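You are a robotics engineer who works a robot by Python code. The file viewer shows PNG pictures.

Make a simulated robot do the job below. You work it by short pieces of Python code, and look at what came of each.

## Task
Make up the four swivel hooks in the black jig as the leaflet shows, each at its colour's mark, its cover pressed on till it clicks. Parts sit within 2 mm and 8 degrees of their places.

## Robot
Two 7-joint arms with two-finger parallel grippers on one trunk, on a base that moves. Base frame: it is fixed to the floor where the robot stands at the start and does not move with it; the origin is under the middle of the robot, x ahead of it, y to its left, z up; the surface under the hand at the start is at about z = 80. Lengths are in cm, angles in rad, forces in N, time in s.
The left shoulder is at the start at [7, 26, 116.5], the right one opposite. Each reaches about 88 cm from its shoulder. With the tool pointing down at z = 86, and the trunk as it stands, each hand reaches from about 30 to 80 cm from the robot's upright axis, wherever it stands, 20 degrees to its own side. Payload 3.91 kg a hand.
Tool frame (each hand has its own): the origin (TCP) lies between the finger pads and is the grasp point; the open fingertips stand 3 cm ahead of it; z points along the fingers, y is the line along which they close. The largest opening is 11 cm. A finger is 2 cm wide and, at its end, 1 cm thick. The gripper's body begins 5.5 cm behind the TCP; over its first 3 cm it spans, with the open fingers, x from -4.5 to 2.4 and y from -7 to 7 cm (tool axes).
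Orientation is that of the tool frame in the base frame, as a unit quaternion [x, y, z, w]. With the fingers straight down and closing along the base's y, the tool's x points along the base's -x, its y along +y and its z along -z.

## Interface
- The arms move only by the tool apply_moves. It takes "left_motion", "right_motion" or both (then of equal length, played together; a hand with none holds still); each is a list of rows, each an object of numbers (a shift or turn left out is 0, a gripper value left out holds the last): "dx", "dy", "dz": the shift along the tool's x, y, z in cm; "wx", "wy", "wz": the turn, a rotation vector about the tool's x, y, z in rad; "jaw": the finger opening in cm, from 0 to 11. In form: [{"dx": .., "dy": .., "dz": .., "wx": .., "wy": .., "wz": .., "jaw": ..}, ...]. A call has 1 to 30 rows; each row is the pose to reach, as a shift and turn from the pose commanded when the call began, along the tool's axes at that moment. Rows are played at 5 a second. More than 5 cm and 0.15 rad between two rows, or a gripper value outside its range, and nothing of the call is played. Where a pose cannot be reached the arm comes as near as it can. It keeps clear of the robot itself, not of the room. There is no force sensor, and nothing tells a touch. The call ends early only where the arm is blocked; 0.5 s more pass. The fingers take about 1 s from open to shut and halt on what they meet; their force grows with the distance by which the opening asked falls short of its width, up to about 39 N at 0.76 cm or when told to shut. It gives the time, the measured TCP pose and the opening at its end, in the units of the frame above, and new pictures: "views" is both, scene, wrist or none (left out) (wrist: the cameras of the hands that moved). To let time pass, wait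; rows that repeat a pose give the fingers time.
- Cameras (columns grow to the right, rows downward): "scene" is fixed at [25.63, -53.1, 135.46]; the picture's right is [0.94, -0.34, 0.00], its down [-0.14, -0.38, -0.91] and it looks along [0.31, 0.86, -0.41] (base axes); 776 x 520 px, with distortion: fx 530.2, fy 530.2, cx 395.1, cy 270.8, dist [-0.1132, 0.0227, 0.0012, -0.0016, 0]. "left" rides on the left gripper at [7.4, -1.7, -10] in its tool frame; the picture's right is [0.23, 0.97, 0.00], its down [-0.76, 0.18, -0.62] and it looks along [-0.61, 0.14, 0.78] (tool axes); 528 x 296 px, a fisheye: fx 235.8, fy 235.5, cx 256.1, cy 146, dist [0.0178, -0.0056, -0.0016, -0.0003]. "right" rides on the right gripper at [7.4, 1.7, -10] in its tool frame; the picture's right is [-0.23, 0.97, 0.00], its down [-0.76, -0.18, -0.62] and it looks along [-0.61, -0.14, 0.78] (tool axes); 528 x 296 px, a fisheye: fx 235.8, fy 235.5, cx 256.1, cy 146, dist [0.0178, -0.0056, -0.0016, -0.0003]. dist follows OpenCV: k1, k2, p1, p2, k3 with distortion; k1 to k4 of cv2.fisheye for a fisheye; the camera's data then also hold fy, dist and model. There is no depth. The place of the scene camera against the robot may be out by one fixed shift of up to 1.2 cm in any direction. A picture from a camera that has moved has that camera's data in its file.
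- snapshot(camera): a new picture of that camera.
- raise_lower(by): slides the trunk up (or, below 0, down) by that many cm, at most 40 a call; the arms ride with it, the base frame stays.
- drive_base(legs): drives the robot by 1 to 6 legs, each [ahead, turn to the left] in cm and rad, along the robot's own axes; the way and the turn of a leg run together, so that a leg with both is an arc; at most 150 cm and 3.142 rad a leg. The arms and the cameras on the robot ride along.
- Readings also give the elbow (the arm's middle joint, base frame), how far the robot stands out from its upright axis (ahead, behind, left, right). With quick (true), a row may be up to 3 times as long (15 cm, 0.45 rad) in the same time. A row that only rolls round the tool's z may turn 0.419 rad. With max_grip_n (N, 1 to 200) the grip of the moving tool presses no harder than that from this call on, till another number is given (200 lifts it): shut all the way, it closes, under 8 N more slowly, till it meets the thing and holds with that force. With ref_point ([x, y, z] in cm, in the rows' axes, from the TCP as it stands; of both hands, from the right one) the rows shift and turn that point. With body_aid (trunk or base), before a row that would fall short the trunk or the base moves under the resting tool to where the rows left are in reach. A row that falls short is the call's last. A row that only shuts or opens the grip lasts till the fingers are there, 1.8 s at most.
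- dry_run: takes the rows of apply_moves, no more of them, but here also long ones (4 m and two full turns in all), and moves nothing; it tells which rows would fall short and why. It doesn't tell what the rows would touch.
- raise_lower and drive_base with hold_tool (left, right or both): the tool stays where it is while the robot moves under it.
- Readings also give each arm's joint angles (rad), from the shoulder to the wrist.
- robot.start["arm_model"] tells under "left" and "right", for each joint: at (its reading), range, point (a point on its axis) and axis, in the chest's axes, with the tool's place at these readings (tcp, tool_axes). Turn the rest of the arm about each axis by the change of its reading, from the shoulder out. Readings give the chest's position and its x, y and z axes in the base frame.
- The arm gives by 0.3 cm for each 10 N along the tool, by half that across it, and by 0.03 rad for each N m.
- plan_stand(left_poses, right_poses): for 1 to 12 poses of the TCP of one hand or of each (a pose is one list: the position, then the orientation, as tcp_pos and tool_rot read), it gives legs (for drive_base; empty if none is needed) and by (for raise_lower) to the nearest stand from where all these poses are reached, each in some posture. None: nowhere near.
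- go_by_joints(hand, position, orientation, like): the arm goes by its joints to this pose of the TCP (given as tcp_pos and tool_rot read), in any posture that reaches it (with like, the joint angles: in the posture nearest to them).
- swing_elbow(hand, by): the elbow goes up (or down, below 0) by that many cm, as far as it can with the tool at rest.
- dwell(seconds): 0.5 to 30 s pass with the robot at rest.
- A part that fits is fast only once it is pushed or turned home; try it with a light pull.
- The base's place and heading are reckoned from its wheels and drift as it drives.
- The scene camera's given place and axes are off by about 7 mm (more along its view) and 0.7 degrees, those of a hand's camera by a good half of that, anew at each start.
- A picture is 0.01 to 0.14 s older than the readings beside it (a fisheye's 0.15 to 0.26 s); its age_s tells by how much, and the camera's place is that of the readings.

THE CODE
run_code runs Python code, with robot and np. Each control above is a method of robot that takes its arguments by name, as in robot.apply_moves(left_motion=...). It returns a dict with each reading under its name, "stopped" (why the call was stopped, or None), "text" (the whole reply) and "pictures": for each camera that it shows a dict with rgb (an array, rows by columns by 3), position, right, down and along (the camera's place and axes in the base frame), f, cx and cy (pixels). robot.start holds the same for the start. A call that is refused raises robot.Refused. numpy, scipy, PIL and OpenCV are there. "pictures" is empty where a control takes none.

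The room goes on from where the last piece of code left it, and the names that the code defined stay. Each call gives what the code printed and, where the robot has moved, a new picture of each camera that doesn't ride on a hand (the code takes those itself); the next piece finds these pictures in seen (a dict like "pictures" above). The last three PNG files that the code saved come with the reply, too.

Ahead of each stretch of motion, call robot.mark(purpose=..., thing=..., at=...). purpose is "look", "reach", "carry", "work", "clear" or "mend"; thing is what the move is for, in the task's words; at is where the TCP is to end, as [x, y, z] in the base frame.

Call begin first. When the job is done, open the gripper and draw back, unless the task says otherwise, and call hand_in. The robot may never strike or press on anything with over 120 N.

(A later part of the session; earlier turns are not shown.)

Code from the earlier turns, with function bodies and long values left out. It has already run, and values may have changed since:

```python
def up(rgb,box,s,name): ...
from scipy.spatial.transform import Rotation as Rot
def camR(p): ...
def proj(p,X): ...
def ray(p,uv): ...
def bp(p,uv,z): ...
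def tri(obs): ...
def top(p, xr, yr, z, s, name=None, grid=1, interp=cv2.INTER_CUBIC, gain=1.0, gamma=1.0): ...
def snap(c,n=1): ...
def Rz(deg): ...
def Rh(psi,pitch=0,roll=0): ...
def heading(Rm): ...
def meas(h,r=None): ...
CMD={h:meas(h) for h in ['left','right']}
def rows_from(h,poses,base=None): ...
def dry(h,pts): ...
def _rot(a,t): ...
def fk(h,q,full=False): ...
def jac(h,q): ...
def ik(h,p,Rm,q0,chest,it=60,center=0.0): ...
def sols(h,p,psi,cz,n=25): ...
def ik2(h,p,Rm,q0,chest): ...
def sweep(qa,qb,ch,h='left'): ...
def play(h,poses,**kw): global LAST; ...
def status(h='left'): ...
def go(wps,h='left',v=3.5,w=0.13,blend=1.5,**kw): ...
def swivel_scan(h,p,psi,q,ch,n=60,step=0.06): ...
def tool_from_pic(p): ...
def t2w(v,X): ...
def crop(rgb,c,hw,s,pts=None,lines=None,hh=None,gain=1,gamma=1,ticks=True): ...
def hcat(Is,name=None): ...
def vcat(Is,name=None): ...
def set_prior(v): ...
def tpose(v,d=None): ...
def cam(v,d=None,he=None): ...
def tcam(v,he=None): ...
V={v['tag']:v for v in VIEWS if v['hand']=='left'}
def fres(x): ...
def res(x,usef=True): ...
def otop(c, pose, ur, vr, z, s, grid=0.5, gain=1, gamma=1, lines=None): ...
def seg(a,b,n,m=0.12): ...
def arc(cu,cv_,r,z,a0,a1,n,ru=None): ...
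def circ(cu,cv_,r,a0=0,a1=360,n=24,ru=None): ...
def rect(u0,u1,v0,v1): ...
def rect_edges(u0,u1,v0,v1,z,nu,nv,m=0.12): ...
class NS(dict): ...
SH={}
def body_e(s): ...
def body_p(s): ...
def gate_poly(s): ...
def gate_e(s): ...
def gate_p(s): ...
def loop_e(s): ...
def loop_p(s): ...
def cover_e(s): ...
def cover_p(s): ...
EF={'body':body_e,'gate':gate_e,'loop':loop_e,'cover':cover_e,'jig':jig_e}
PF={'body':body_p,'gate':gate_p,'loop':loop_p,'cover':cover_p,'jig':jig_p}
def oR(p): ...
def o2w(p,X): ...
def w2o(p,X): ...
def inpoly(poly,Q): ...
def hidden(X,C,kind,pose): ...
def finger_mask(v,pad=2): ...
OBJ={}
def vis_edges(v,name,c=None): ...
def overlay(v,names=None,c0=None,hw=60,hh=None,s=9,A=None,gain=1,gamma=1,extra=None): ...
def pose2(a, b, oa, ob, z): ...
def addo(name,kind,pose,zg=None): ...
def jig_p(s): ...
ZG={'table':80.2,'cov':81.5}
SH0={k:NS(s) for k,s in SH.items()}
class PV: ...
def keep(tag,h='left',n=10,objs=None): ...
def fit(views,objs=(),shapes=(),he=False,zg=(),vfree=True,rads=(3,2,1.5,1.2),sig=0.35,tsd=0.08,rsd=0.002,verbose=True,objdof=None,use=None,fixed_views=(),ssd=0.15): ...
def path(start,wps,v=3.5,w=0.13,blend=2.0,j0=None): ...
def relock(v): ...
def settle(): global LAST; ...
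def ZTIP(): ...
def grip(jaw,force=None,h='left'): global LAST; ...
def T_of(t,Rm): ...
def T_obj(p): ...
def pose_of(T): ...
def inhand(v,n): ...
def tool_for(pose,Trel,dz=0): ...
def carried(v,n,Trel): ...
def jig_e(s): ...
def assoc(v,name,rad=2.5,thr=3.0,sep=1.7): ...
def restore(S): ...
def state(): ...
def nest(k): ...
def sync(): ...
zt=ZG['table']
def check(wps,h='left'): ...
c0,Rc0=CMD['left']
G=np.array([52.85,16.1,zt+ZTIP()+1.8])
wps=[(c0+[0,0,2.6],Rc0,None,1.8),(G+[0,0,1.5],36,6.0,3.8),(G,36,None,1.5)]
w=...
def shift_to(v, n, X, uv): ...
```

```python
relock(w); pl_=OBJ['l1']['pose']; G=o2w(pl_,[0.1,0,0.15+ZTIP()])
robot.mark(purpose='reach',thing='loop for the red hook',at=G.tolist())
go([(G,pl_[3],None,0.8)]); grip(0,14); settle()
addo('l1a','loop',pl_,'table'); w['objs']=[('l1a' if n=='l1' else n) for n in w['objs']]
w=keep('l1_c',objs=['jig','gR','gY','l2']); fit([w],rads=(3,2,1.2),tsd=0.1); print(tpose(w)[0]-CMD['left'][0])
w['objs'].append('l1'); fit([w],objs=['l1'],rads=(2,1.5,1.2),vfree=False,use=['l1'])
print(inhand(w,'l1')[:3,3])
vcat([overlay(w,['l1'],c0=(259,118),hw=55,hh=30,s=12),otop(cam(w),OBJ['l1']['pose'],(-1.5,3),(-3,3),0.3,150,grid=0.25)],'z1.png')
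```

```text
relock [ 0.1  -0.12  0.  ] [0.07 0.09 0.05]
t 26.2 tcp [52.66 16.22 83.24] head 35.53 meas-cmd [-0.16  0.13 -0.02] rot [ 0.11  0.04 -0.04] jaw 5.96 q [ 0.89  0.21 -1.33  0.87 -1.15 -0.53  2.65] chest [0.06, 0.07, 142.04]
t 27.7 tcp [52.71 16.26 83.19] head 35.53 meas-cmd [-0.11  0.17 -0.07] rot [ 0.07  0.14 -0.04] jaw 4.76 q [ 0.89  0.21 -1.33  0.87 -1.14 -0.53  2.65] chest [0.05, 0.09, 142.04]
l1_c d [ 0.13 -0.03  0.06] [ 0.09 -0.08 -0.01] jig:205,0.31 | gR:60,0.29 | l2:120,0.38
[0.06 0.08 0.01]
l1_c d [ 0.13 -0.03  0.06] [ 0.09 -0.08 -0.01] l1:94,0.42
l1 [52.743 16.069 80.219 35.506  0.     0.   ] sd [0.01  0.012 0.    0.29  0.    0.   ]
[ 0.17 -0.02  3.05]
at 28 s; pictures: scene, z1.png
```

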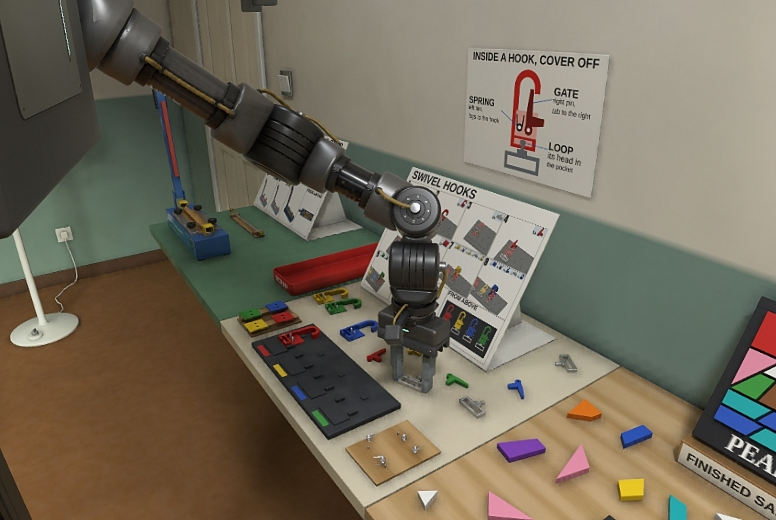

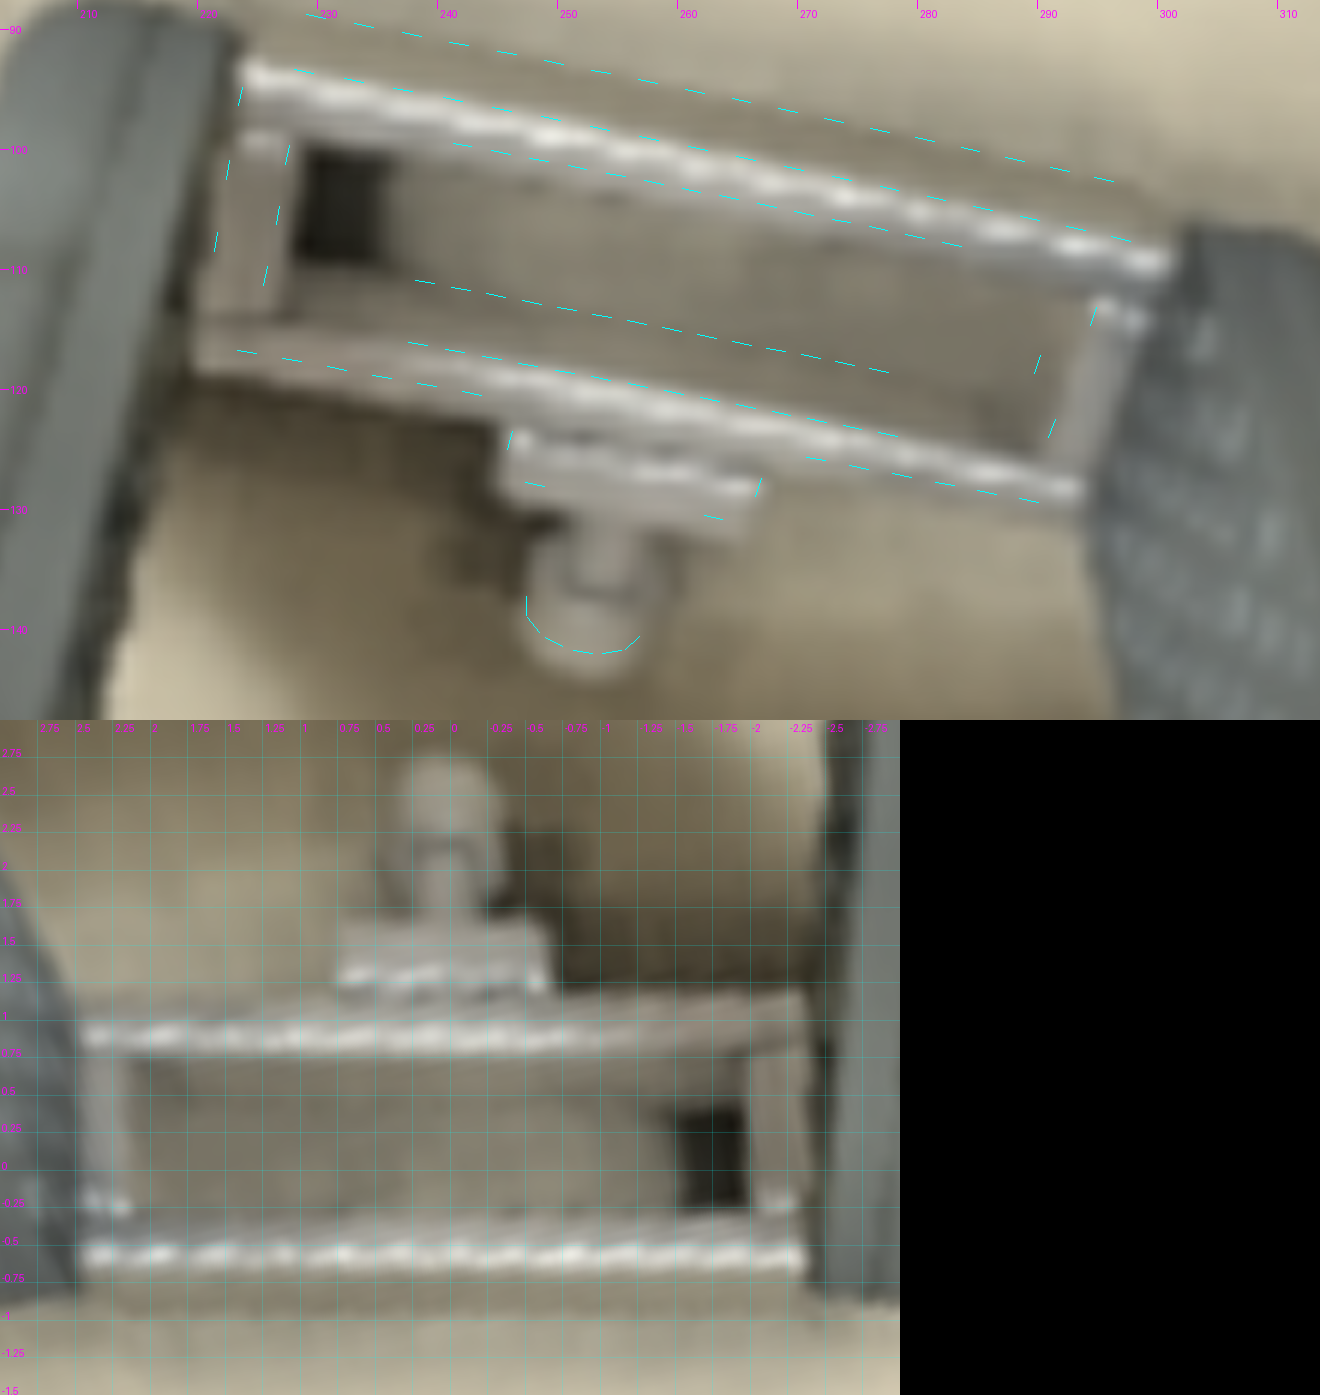

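```python
TL=inhand(w,'l1'); HEAD=2.24
addo('l1b','loop',OBJ['l1']['pose'],'table'); w['objs']=[('l1b' if n=='l1' else n) for n in w['objs']]
def loop_goal(b,head=None,dv=0):
    p=OBJ[b]['pose']; s=SH['body']; return np.array([*o2w(p,[(s.tw+s.p1)/2-(head or HEAD),dv,0.24]),p[3],0,0])
relock(w); c0,Rc0=CMD['left']
t1,R1=tool_for(loop_goal('bR',dv=-0.03),TL,1.15)
wps=[(c0+[0,0,3.4],Rc0,None,2.0),(t1+[0,0,1.2],R1,None,3.6),(t1,R1,None,0.9)]
if check(wps):
    robot.mark(purpose='carry',thing='loop into the red hook',at=(t1-[0,0,1.15]).tolist())
    go(wps); settle()
    w=keep('l1_p1',objs=['jig','bR','cR','cB','cY','cG']); w['occ']=['l1']; carried(w,'l1',TL)
    fit([w],rads=(3,2,1.2),tsd=0.15); carried(w,'l1',TL); print(tpose(w)[0]-CMD['left'][0])
    print('head in body',w2o(OBJ['bR']['pose'],o2w(OBJ['l1']['pose'],[HEAD,0.03,0])),OBJ['l1']['pose'][3:]-OBJ['bR']['pose'][3:])
    vcat([overlay(w,['l1','bR'],c0=(255,135),hw=65,hh=50,s=9),crop(w['rgb'],(255,125),65,9,hh=35)],'z1.png')
```

```text
relock [0.06 0.08 0.01] [ 0.12  0.03 -0.03]
t 31.3 tcp [32.16 34.53 85.51] head 15.29 meas-cmd [-0.2   0.23 -0.05] rot [-0.39  0.21  0.12] jaw 4.76 q [ 0.61  0.92 -1.37  1.82 -1.06 -0.66  2.5 ] chest [-0.03, 0.04, 142.01]
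l1_p1 d [-0.04 -0.01 -0.03] [ 0.02 -0.02 -0.03] jig:321,0.23 | bR:116,0.26 | cB:27,0.14 | cY:63,0.16 | cG:46,0.17
[-0.15  0.09 -0.08]
head in body [0.5  0.12 1.3 ] [ 0.13 -0.31  0.27]
at 32 s; pictures: scene, z1.png
```

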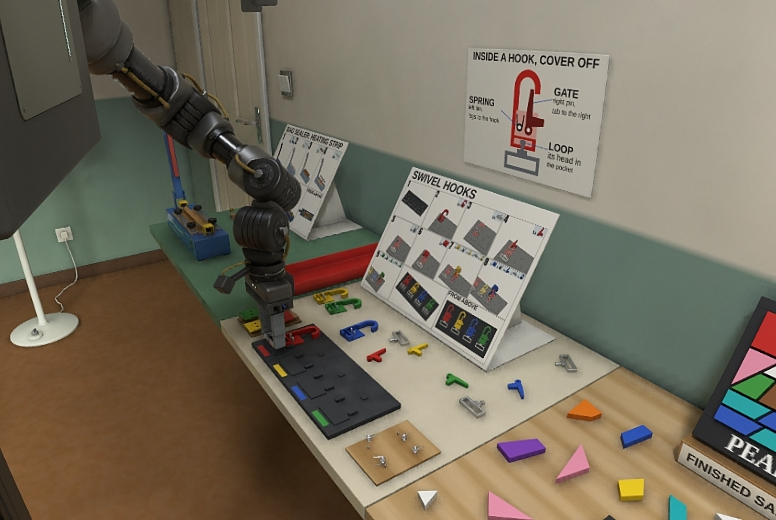

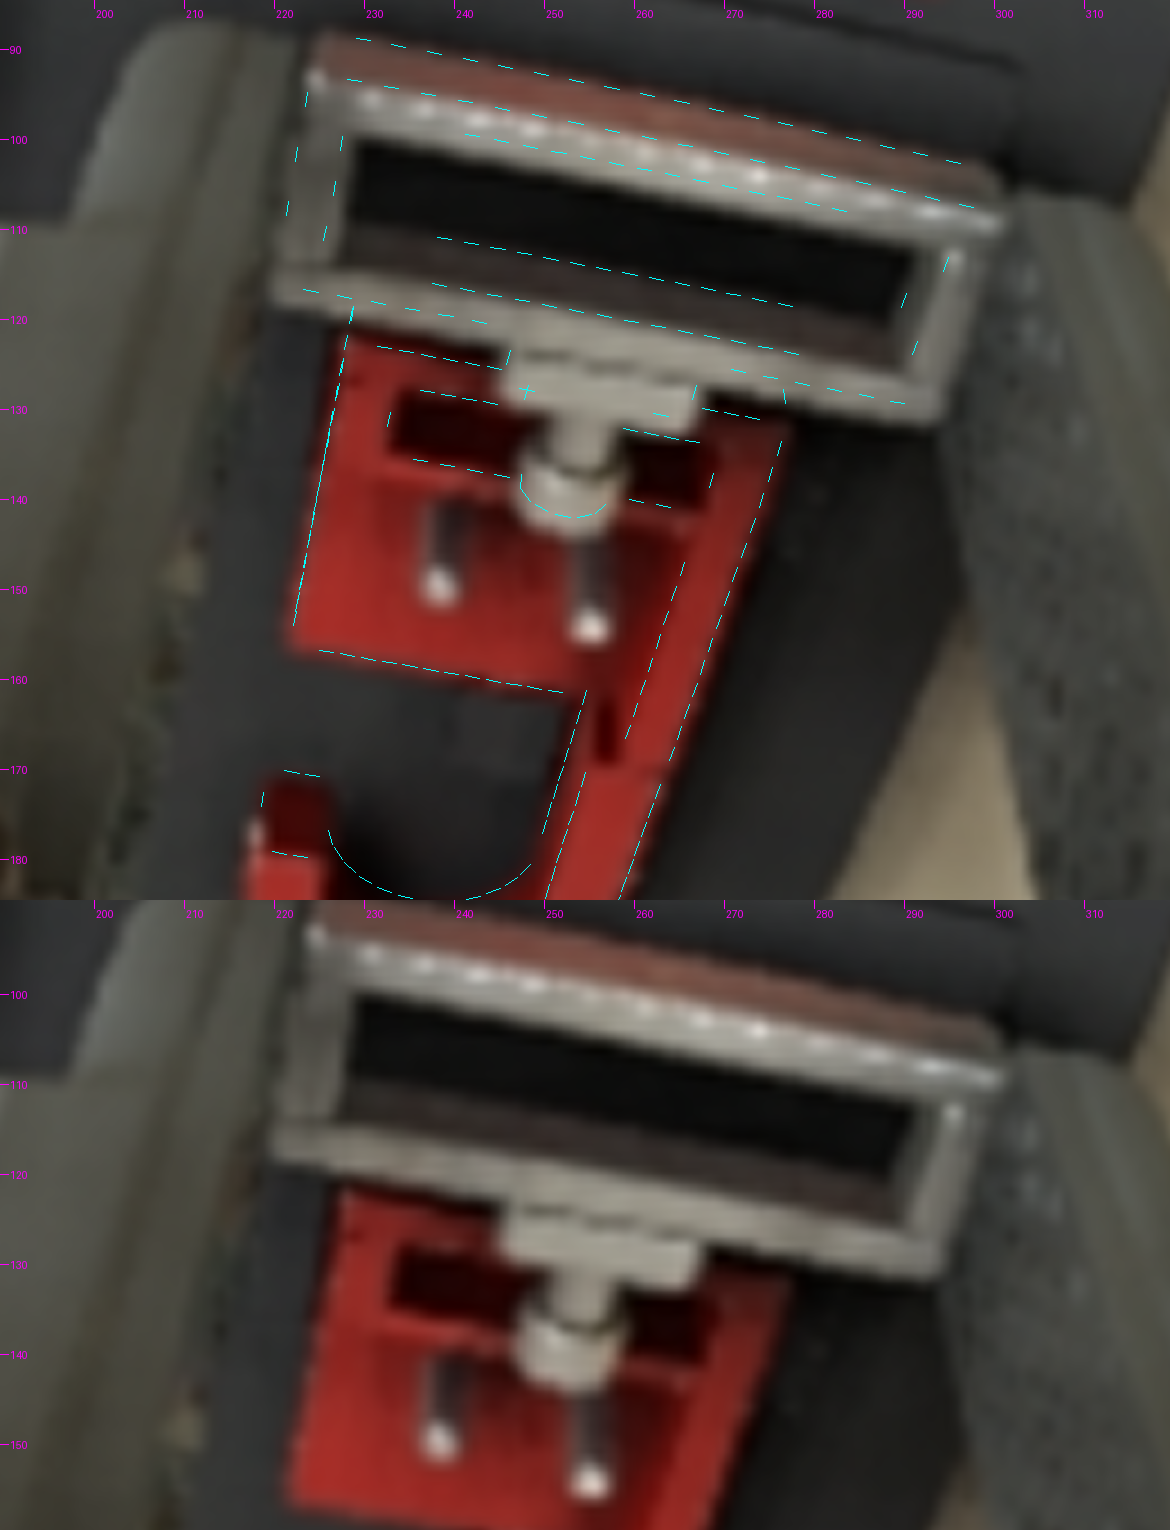

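```python
SH['loop'].update(a=0.9,ai=0.55,b=2.38,bi=2.0,cl=1.36,cw=0.7,hl=2.42,hr=1.96,rh=0.35,rn=0.2,H=0.68); SH0['loop']=NS(SH['loop'])
def ring(u,r,zc,n=12,a0=0,a1=360):
    a=np.radians(np.linspace(a0,a1,n,endpoint=a1-a0<360)); return np.c_[np.full(n,u),r*np.cos(a),zc+r*np.sin(a),np.zeros(n),-np.sin(a),np.cos(a)]
def loop_e(s):
    E=[]
    for z in [s.H,0]:
        E+=[seg((-s.a,-s.b,z),(-s.a,s.b,z),18,.06),seg((-s.a,s.b,z),(s.a,s.b,z),7),seg((-s.a,-s.b,z),(s.a,-s.b,z),7),seg((s.a,-s.b,z),(s.a,-s.cw,z),6,.15),seg((s.a,s.b,z),(s.a,s.cw,z),6,.15)]
        E+=rect_edges(-s.ai,s.ai,-s.bi,s.bi,z,2,14,.2)
        E+=[seg((s.cl,-s.cw,z),(s.cl,-0.25,z),2,.35),seg((s.cl,s.cw,z),(s.cl,0.25,z),2,.35),seg((s.a,s.cw,z),(s.cl,s.cw,z),2,.35),seg((s.a,-s.cw,z),(s.cl,-s.cw,z),2,.35)]
    E+=[ring(s.hl,s.rh,s.H/2,14),ring(s.hr,s.rh,s.H/2,14)]
    return np.vstack(E)
def loop_p(s):
    zc=s.H/2; Pp=[(rect(-s.a,-s.ai,-s.b,s.b),0,s.H),(rect(s.ai,s.a,-s.b,s.b),0,s.H),(rect(-s.a,s.a,s.bi,s.b),0,s.H),(rect(-s.a,s.a,-s.b,-s.bi),0,s.H),(rect(s.a,s.cl,-s.cw,s.cw),0,s.H),(rect(s.cl,s.hr,-s.rn,s.rn),zc-s.rn,zc+s.rn)]
    for a in np.radians([25,45,65]): Pp.append((rect(s.hr,s.hl,-s.rh*np.cos(a)*.97,s.rh*np.cos(a)*.97),zc-s.rh*np.sin(a)*.97,zc+s.rh*np.sin(a)*.97))
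    return Pp
EF['loop']=loop_e; PF['loop']=loop_p
p_old=OBJ['l1']['pose'].copy(); OBJ['l1']['pose'][:3]=o2w(p_old,[0.06,0.03,0])
w['objs'].append('l1'); w['occ']=[]
fit([w],objs=['l1'],objdof={'l1':[0,1,3]},shapes=['loop'],rads=(1.5,1.2,1.2),vfree=False,use=['l1'],ssd=0.05)
print(w2o(p_old,OBJ['l1']['pose'][:3])); s=SH['loop']
print('head in body',w2o(OBJ['bR']['pose'],o2w(OBJ['l1']['pose'],[[s.cl,0,0],[s.hr,0,0],[s.hl,0,0]])))
overlay(w,['l1'],c0=(259,118),hw=45,hh=32,s=15).save('z1.png')
```

```text
l1_p1 d [-0.04 -0.01 -0.03] [ 0.02 -0.02 -0.03] l1:122,0.16
loop {'H': 0.653, 'a': 0.868, 'b': 2.38, 'ai': 0.545, 'bi': 2.01, 'cw': 0.673, 'cl': 1.351, 'hl': 2.391, 'rh': 0.334, 'hr': 1.933, 'rn': 0.2}
l1 [32.083 34.349 82.43  15.328 -0.315  0.266] sd [0.009 0.011 0.    0.216 0.    0.   ]
[ 0.05  0.02 -0.  ]
head in body [[-0.33  0.1   1.3 ]
 [ 0.25  0.11  1.3 ]
 [ 0.71  0.11  1.3 ]]
at 32 s; pictures: z1.png
```

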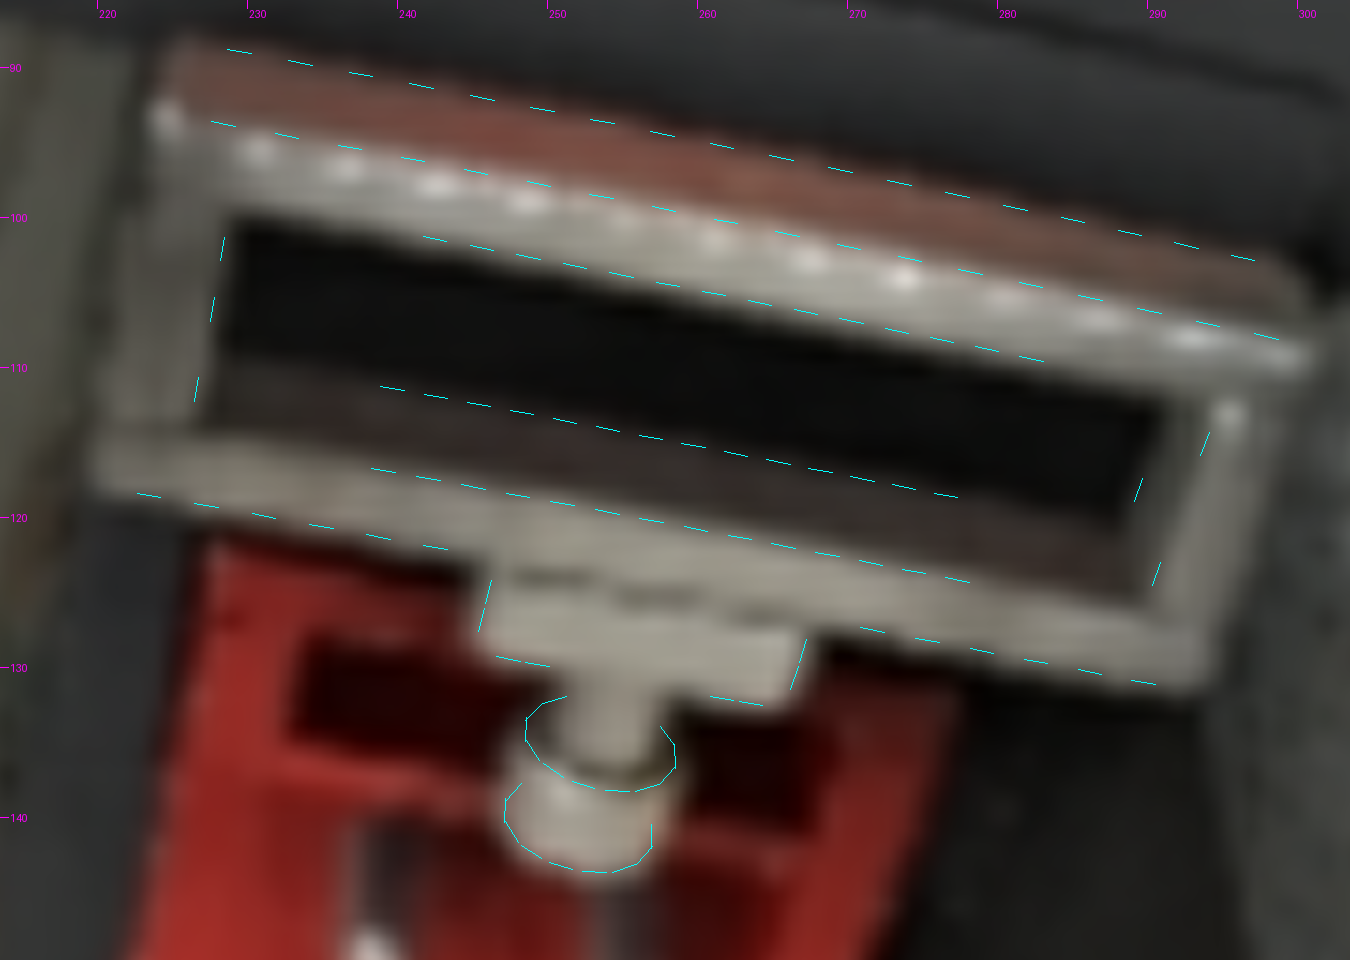

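```python
TL=inhand(w,'l1'); HEAD=(s.hr+s.hl)/2
addo('l1c','loop',OBJ['l1']['pose']); w['objs']=[('l1c' if n=='l1' else n) for n in w['objs']]
relock(w)
t1,R1=tool_for(loop_goal('bR'),TL,0)
go([(t1+[0,0,1.0],R1,None,0.3),(t1+[0,0,0.65],R1,None,0.3)],blend=1); settle()
def look_held(tag,objs,n,Trel,refit=True,dof=(0,1,3),rads=(3,2,1.2)):
    w=keep(tag,objs=objs); w['occ']=[n]; carried(w,n,Trel)
    fit([w],rads=rads,tsd=0.12); carried(w,n,Trel); print('true-cmd',tpose(w)[0]-CMD['left'][0],np.degrees(Rot.from_matrix(tpose(w)[1]@CMD['left'][1].T).as_rotvec()))
    if refit:
        p0=OBJ[n]['pose'].copy(); w['objs'].append(n); w['occ']=[]
        fit([w],objs=[n],objdof={n:list(dof)},rads=(2,1.5,1.2),vfree=False,use=[n],verbose=0)
        a=assoc(w,n,1.2); print('slip in grip',w2o(p0,OBJ[n]['pose'][:3]),OBJ[n]['pose'][3:]-p0[3:],'n',len(a))
        w['objs'].remove(n); w['occ']=[n]
    return w
w=look_held('l1_p2',['jig','bR','cR','cB','cY','cG'],'l1',TL)
print('head in body',w2o(OBJ['bR']['pose'],o2w(OBJ['l1']['pose'],[[s.cl,0,0],[s.hr,0,0],[s.hl,0,0]])))
overlay(w,['l1','bR'],c0=(259,122),hw=45,hh=36,s=15).save('z1.png')
```

```text
relock [-0.15  0.09 -0.08] [-0.37  0.17  0.13]
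t 32.7 tcp [32.56 34.22 85.03] head 14.70 meas-cmd [ 0.18 -0.1  -0.03] rot [ 0.1   0.04 -0.39] jaw 4.76 q [ 0.61  0.91 -1.37  1.81 -1.06 -0.67  2.49] chest [-0.01, 0.02, 142.01]
l1_p2 d [-0.04  0.06  0.04] [-0.04 -0.02  0.04] jig:301,0.26 | bR:113,0.25 | cB:30,0.15 | cY:61,0.12 | cG:45,0.17
true-cmd [ 0.03 -0.06 -0.01] [ 0.11 -0.01 -0.29]
slip in grip [-0. -0.  0.] [-0.06  0.    0.  ] n 122
head in body [[-0.15 -0.07  0.88]
 [ 0.43 -0.08  0.88]
 [ 0.89 -0.08  0.88]]
at 33 s; pictures: scene, z1.png
```

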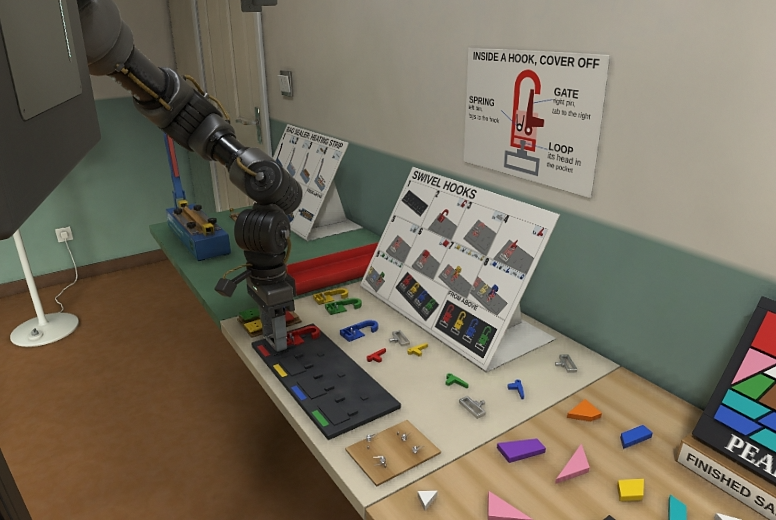

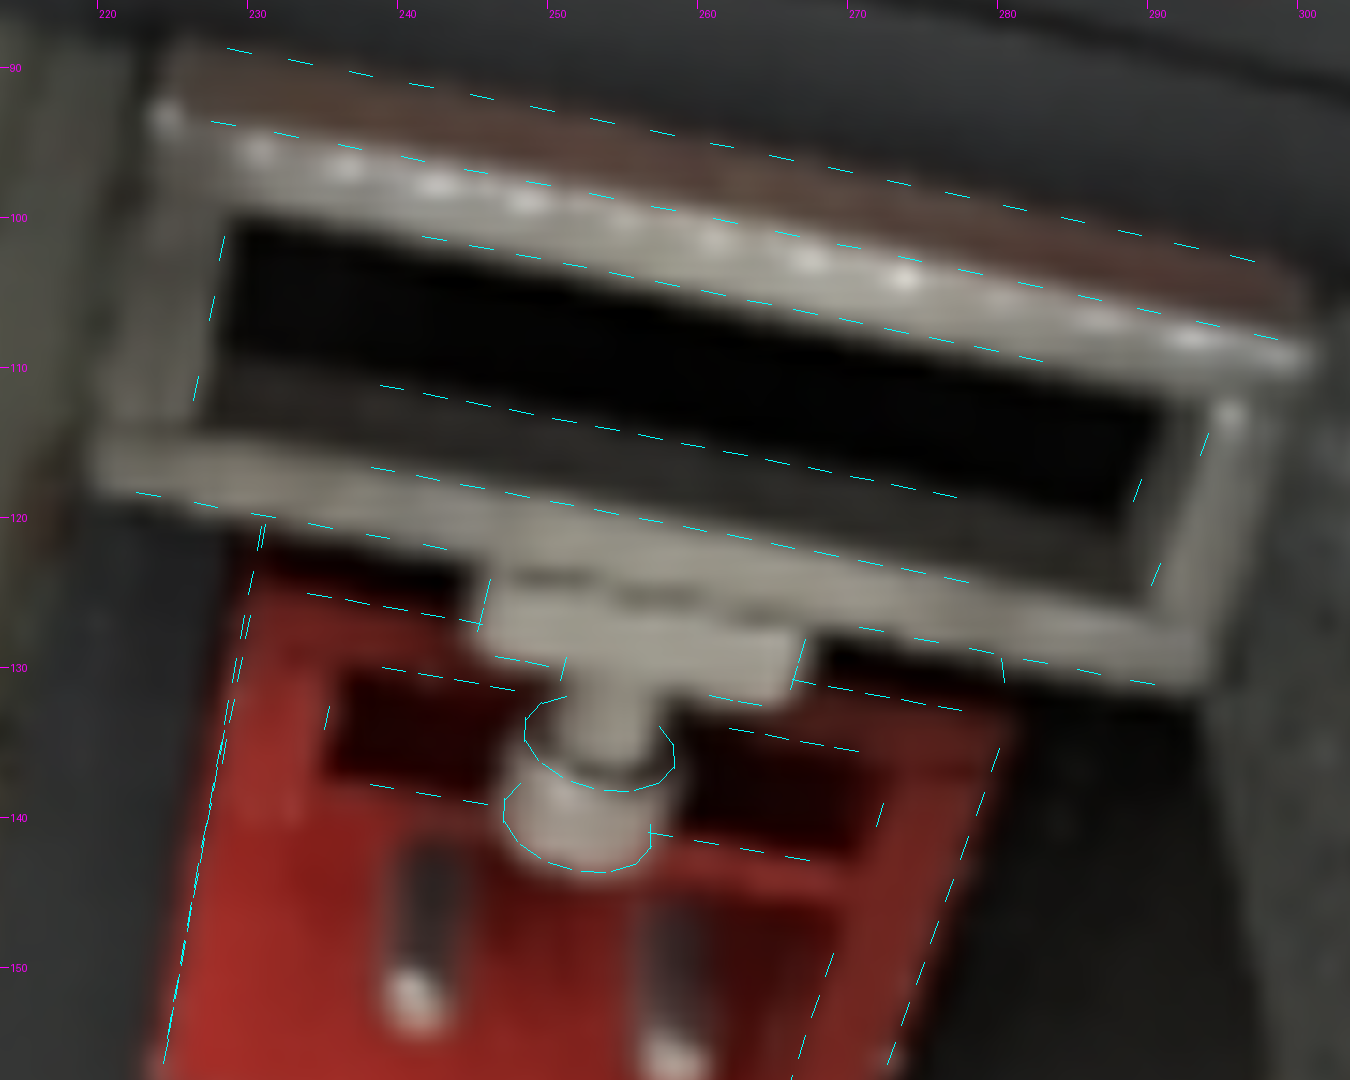

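```python
def nudge(frame,d,rows=2,lead=True):
    # shift the commanded pose by d, given in an object's axes; the sideways part goes first
    c0,Rc0=CMD['left']; D=Rz(frame[3])@np.array(d,float); ps=[]
    for i in range(1,rows+1):
        f=i/rows; fl=min(1,i/max(1,rows/2.5)) if lead else f
        ps.append((c0+[D[0]*fl,D[1]*fl,D[2]*f],Rc0,None))
    play('left',ps); status()
nudge(OBJ['bR']['pose'],[-0.015,0.07,-0.64],rows=3); settle()
w=look_held('l1_p3',['jig','bR','cR','cB','cY','cG'],'l1',TL)
print('head in body',w2o(OBJ['bR']['pose'],o2w(OBJ['l1']['pose'],[[s.cl,0,0],[s.hr,0,0],[s.hl,0,0]])))
overlay(w,['l1','bR'],c0=(259,122),hw=45,hh=36,s=15,gamma=0.8).save('z1.png')
```

```text
t 34.2 tcp [32.29 34.46 84.49] head 14.70 meas-cmd [-0.05  0.08  0.07] rot [ 0.1   0.04 -0.39] jaw 4.76 q [ 0.59  0.9  -1.37  1.79 -1.04 -0.67  2.47] chest [-0.03, 0.01, 142.01]
l1_p3 d [ 0.01  0.01 -0.01] [ 0.02 -0.04 -0.01] jig:323,0.24 | bR:117,0.27 | cB:26,0.13 | cY:48,0.15 | cG:45,0.17
true-cmd [-0.03 -0.04  0.08] [ 0.06  0.02 -0.33]
slip in grip [ 0. -0.  0.] [-0.03  0.    0.  ] n 117
head in body [[-0.22  0.03  0.33]
 [ 0.36  0.03  0.33]
 [ 0.82  0.02  0.33]]
at 35 s; pictures: scene, z1.png
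```

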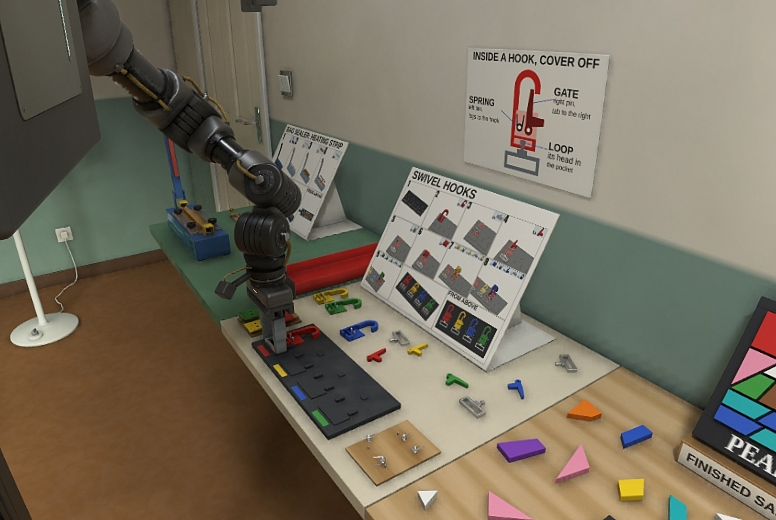

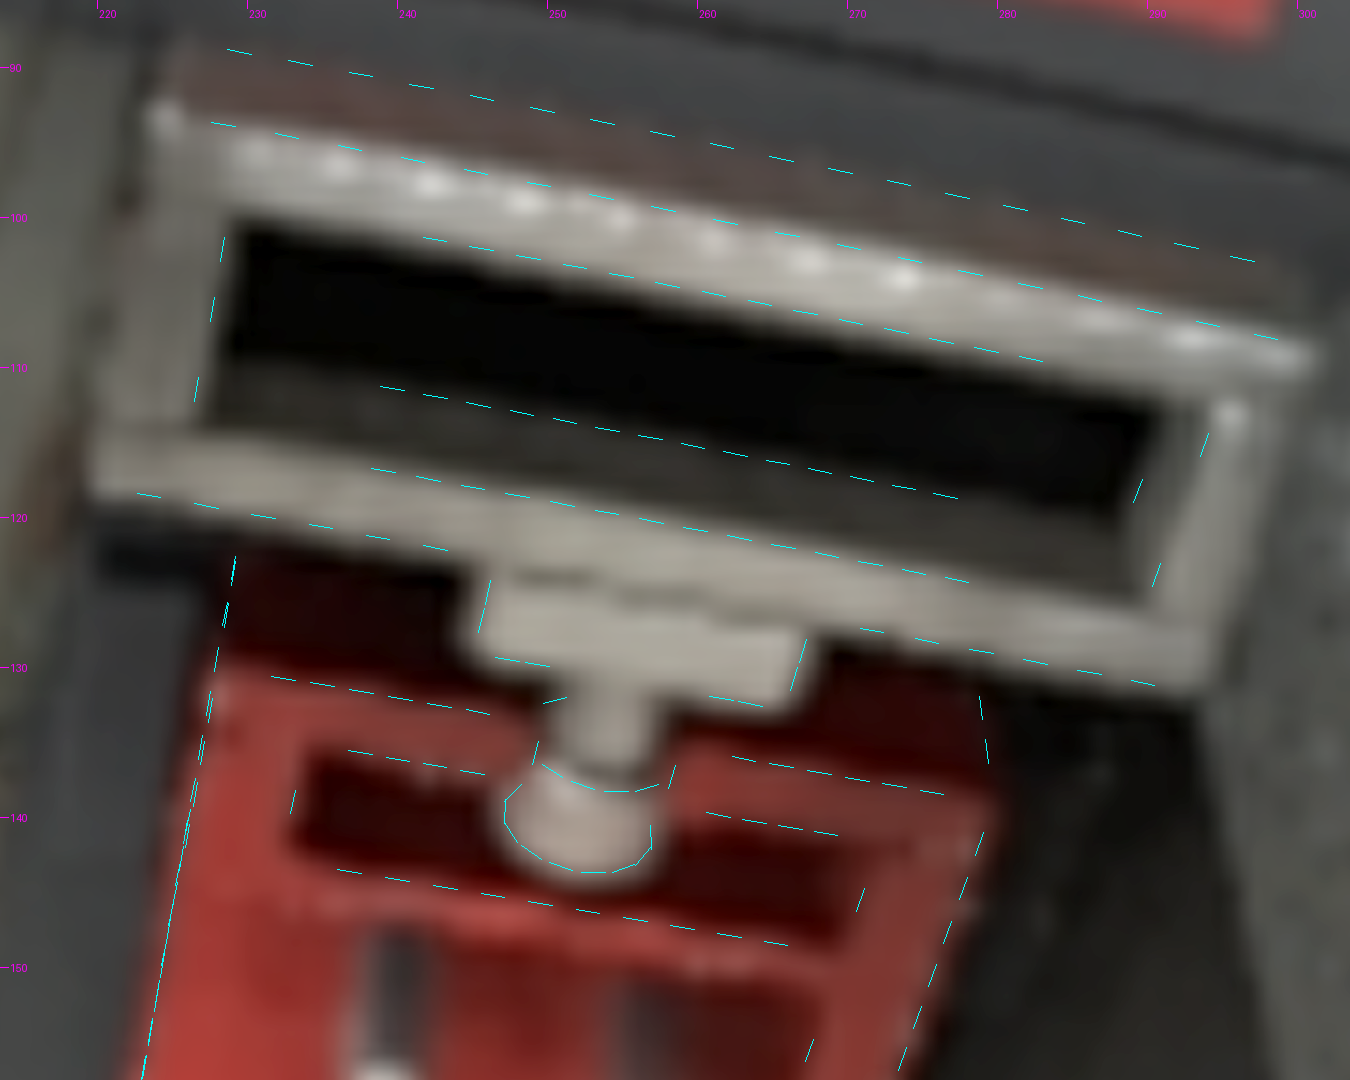

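```python
robot.mark(purpose='clear',thing='loop in the red hook',at=CMD['left'][0].tolist())
grip(5.9); settle()
pl0=OBJ['l1']['pose'].copy()
w=keep('l1_r',objs=['jig','bR','cR','cB','cY','cG']); w['occ']=['l1']; fit([w],rads=(3,2,1.2),tsd=0.12)
w['objs'].append('l1'); w['occ']=[]; OBJ['l1']['pose'][4:]=0
fit([w],objs=['l1'],objdof={'l1':[0,1,2,3]},rads=(2,1.5,1.2),vfree=False,use=['l1'])
print('head in body',w2o(OBJ['bR']['pose'],o2w(OBJ['l1']['pose'],[[s.cl,0,0],[s.hr,0,0],[s.hl,0,0]])),OBJ['l1']['pose'][3]-OBJ['bR']['pose'][3])
PIN=NS(uL=2.09,vL=0.64,uR=2.0,vR=-0.595,rL=0.19,rR=0.17,z=1.3)
def capsule(c,pose,u,v_,r,ztop,z0=0.25):
    Co=w2o(pose,c['position']); C=np.array([u,v_,ztop-r]); d=C-Co; d/=np.linalg.norm(d)
    e1=np.cross(d,[0,0,1]); e1/=np.linalg.norm(e1); e2=np.cross(e1,d)
    a=np.linspace(0,np.pi,13)[:,None]; L=np.vstack([C+e1*r+[0,0,z0-C[2]],C+r*(np.cos(a)*e1+np.sin(a)*e2),C-e1*r+[0,0,z0-C[2]]])
    return proj(c,o2w(pose,L))
def pinview(v,b,s=14,hw=24,hh=20,gamma=0.8):
    c=cam(v); p=OBJ[b]['pose']; Ls=[capsule(c,p,PIN.uL,PIN.vL,PIN.rL,PIN.z),capsule(c,p,PIN.uR,PIN.vR,PIN.rR,PIN.z)]
    return crop(v['rgb'],np.round(np.vstack(Ls).mean(0)),hw,s,lines=Ls,hh=hh,gamma=gamma)
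vcat([hcat([pinview(w,'bR'),pinview(V['bodyR_r'],'bR')]),hcat([pinview(V['bodyR_c'],'bR3'),pinview(V['bodyR_h2'],'bR2')]),hcat([pinview(V['bodyR_h2'],'bB'),pinview(V['bodyR_g'],'bB')])],'z1.png')
overlay(w,['l1','bR'],c0=(259,130),hw=55,hh=48,s=10,gamma=0.8).save('z2.png')
```

```text
t 35.3 tcp [32.33 34.47 84.45] head 14.70 meas-cmd [-0.01  0.09  0.03] rot [-0.02  0.03 -0.39] jaw 5.89 q [ 0.59  0.9  -1.37  1.79 -1.03 -0.67  2.46] chest [-0.01, 0.01, 142.01]
l1_r d [ 0.01  0.01 -0.01] [ 0.   -0.05 -0.  ] jig:335,0.26 | bR:116,0.27 | cB:15,0.16 | cY:45,0.13 | cG:45,0.17
l1_r d [ 0.01  0.01 -0.01] [ 0.   -0.05 -0.  ] l1:132,0.18
l1 [32.232 34.32  81.412 14.851  0.     0.   ] sd [0.021 0.014 0.038 0.234 0.    0.   ]
head in body [[-0.19  0.03  0.29]
 [ 0.39  0.02  0.29]
 [ 0.85  0.02  0.29]] -0.2785865806543111
at 36 s; pictures: scene, z1.png, z2.png
```

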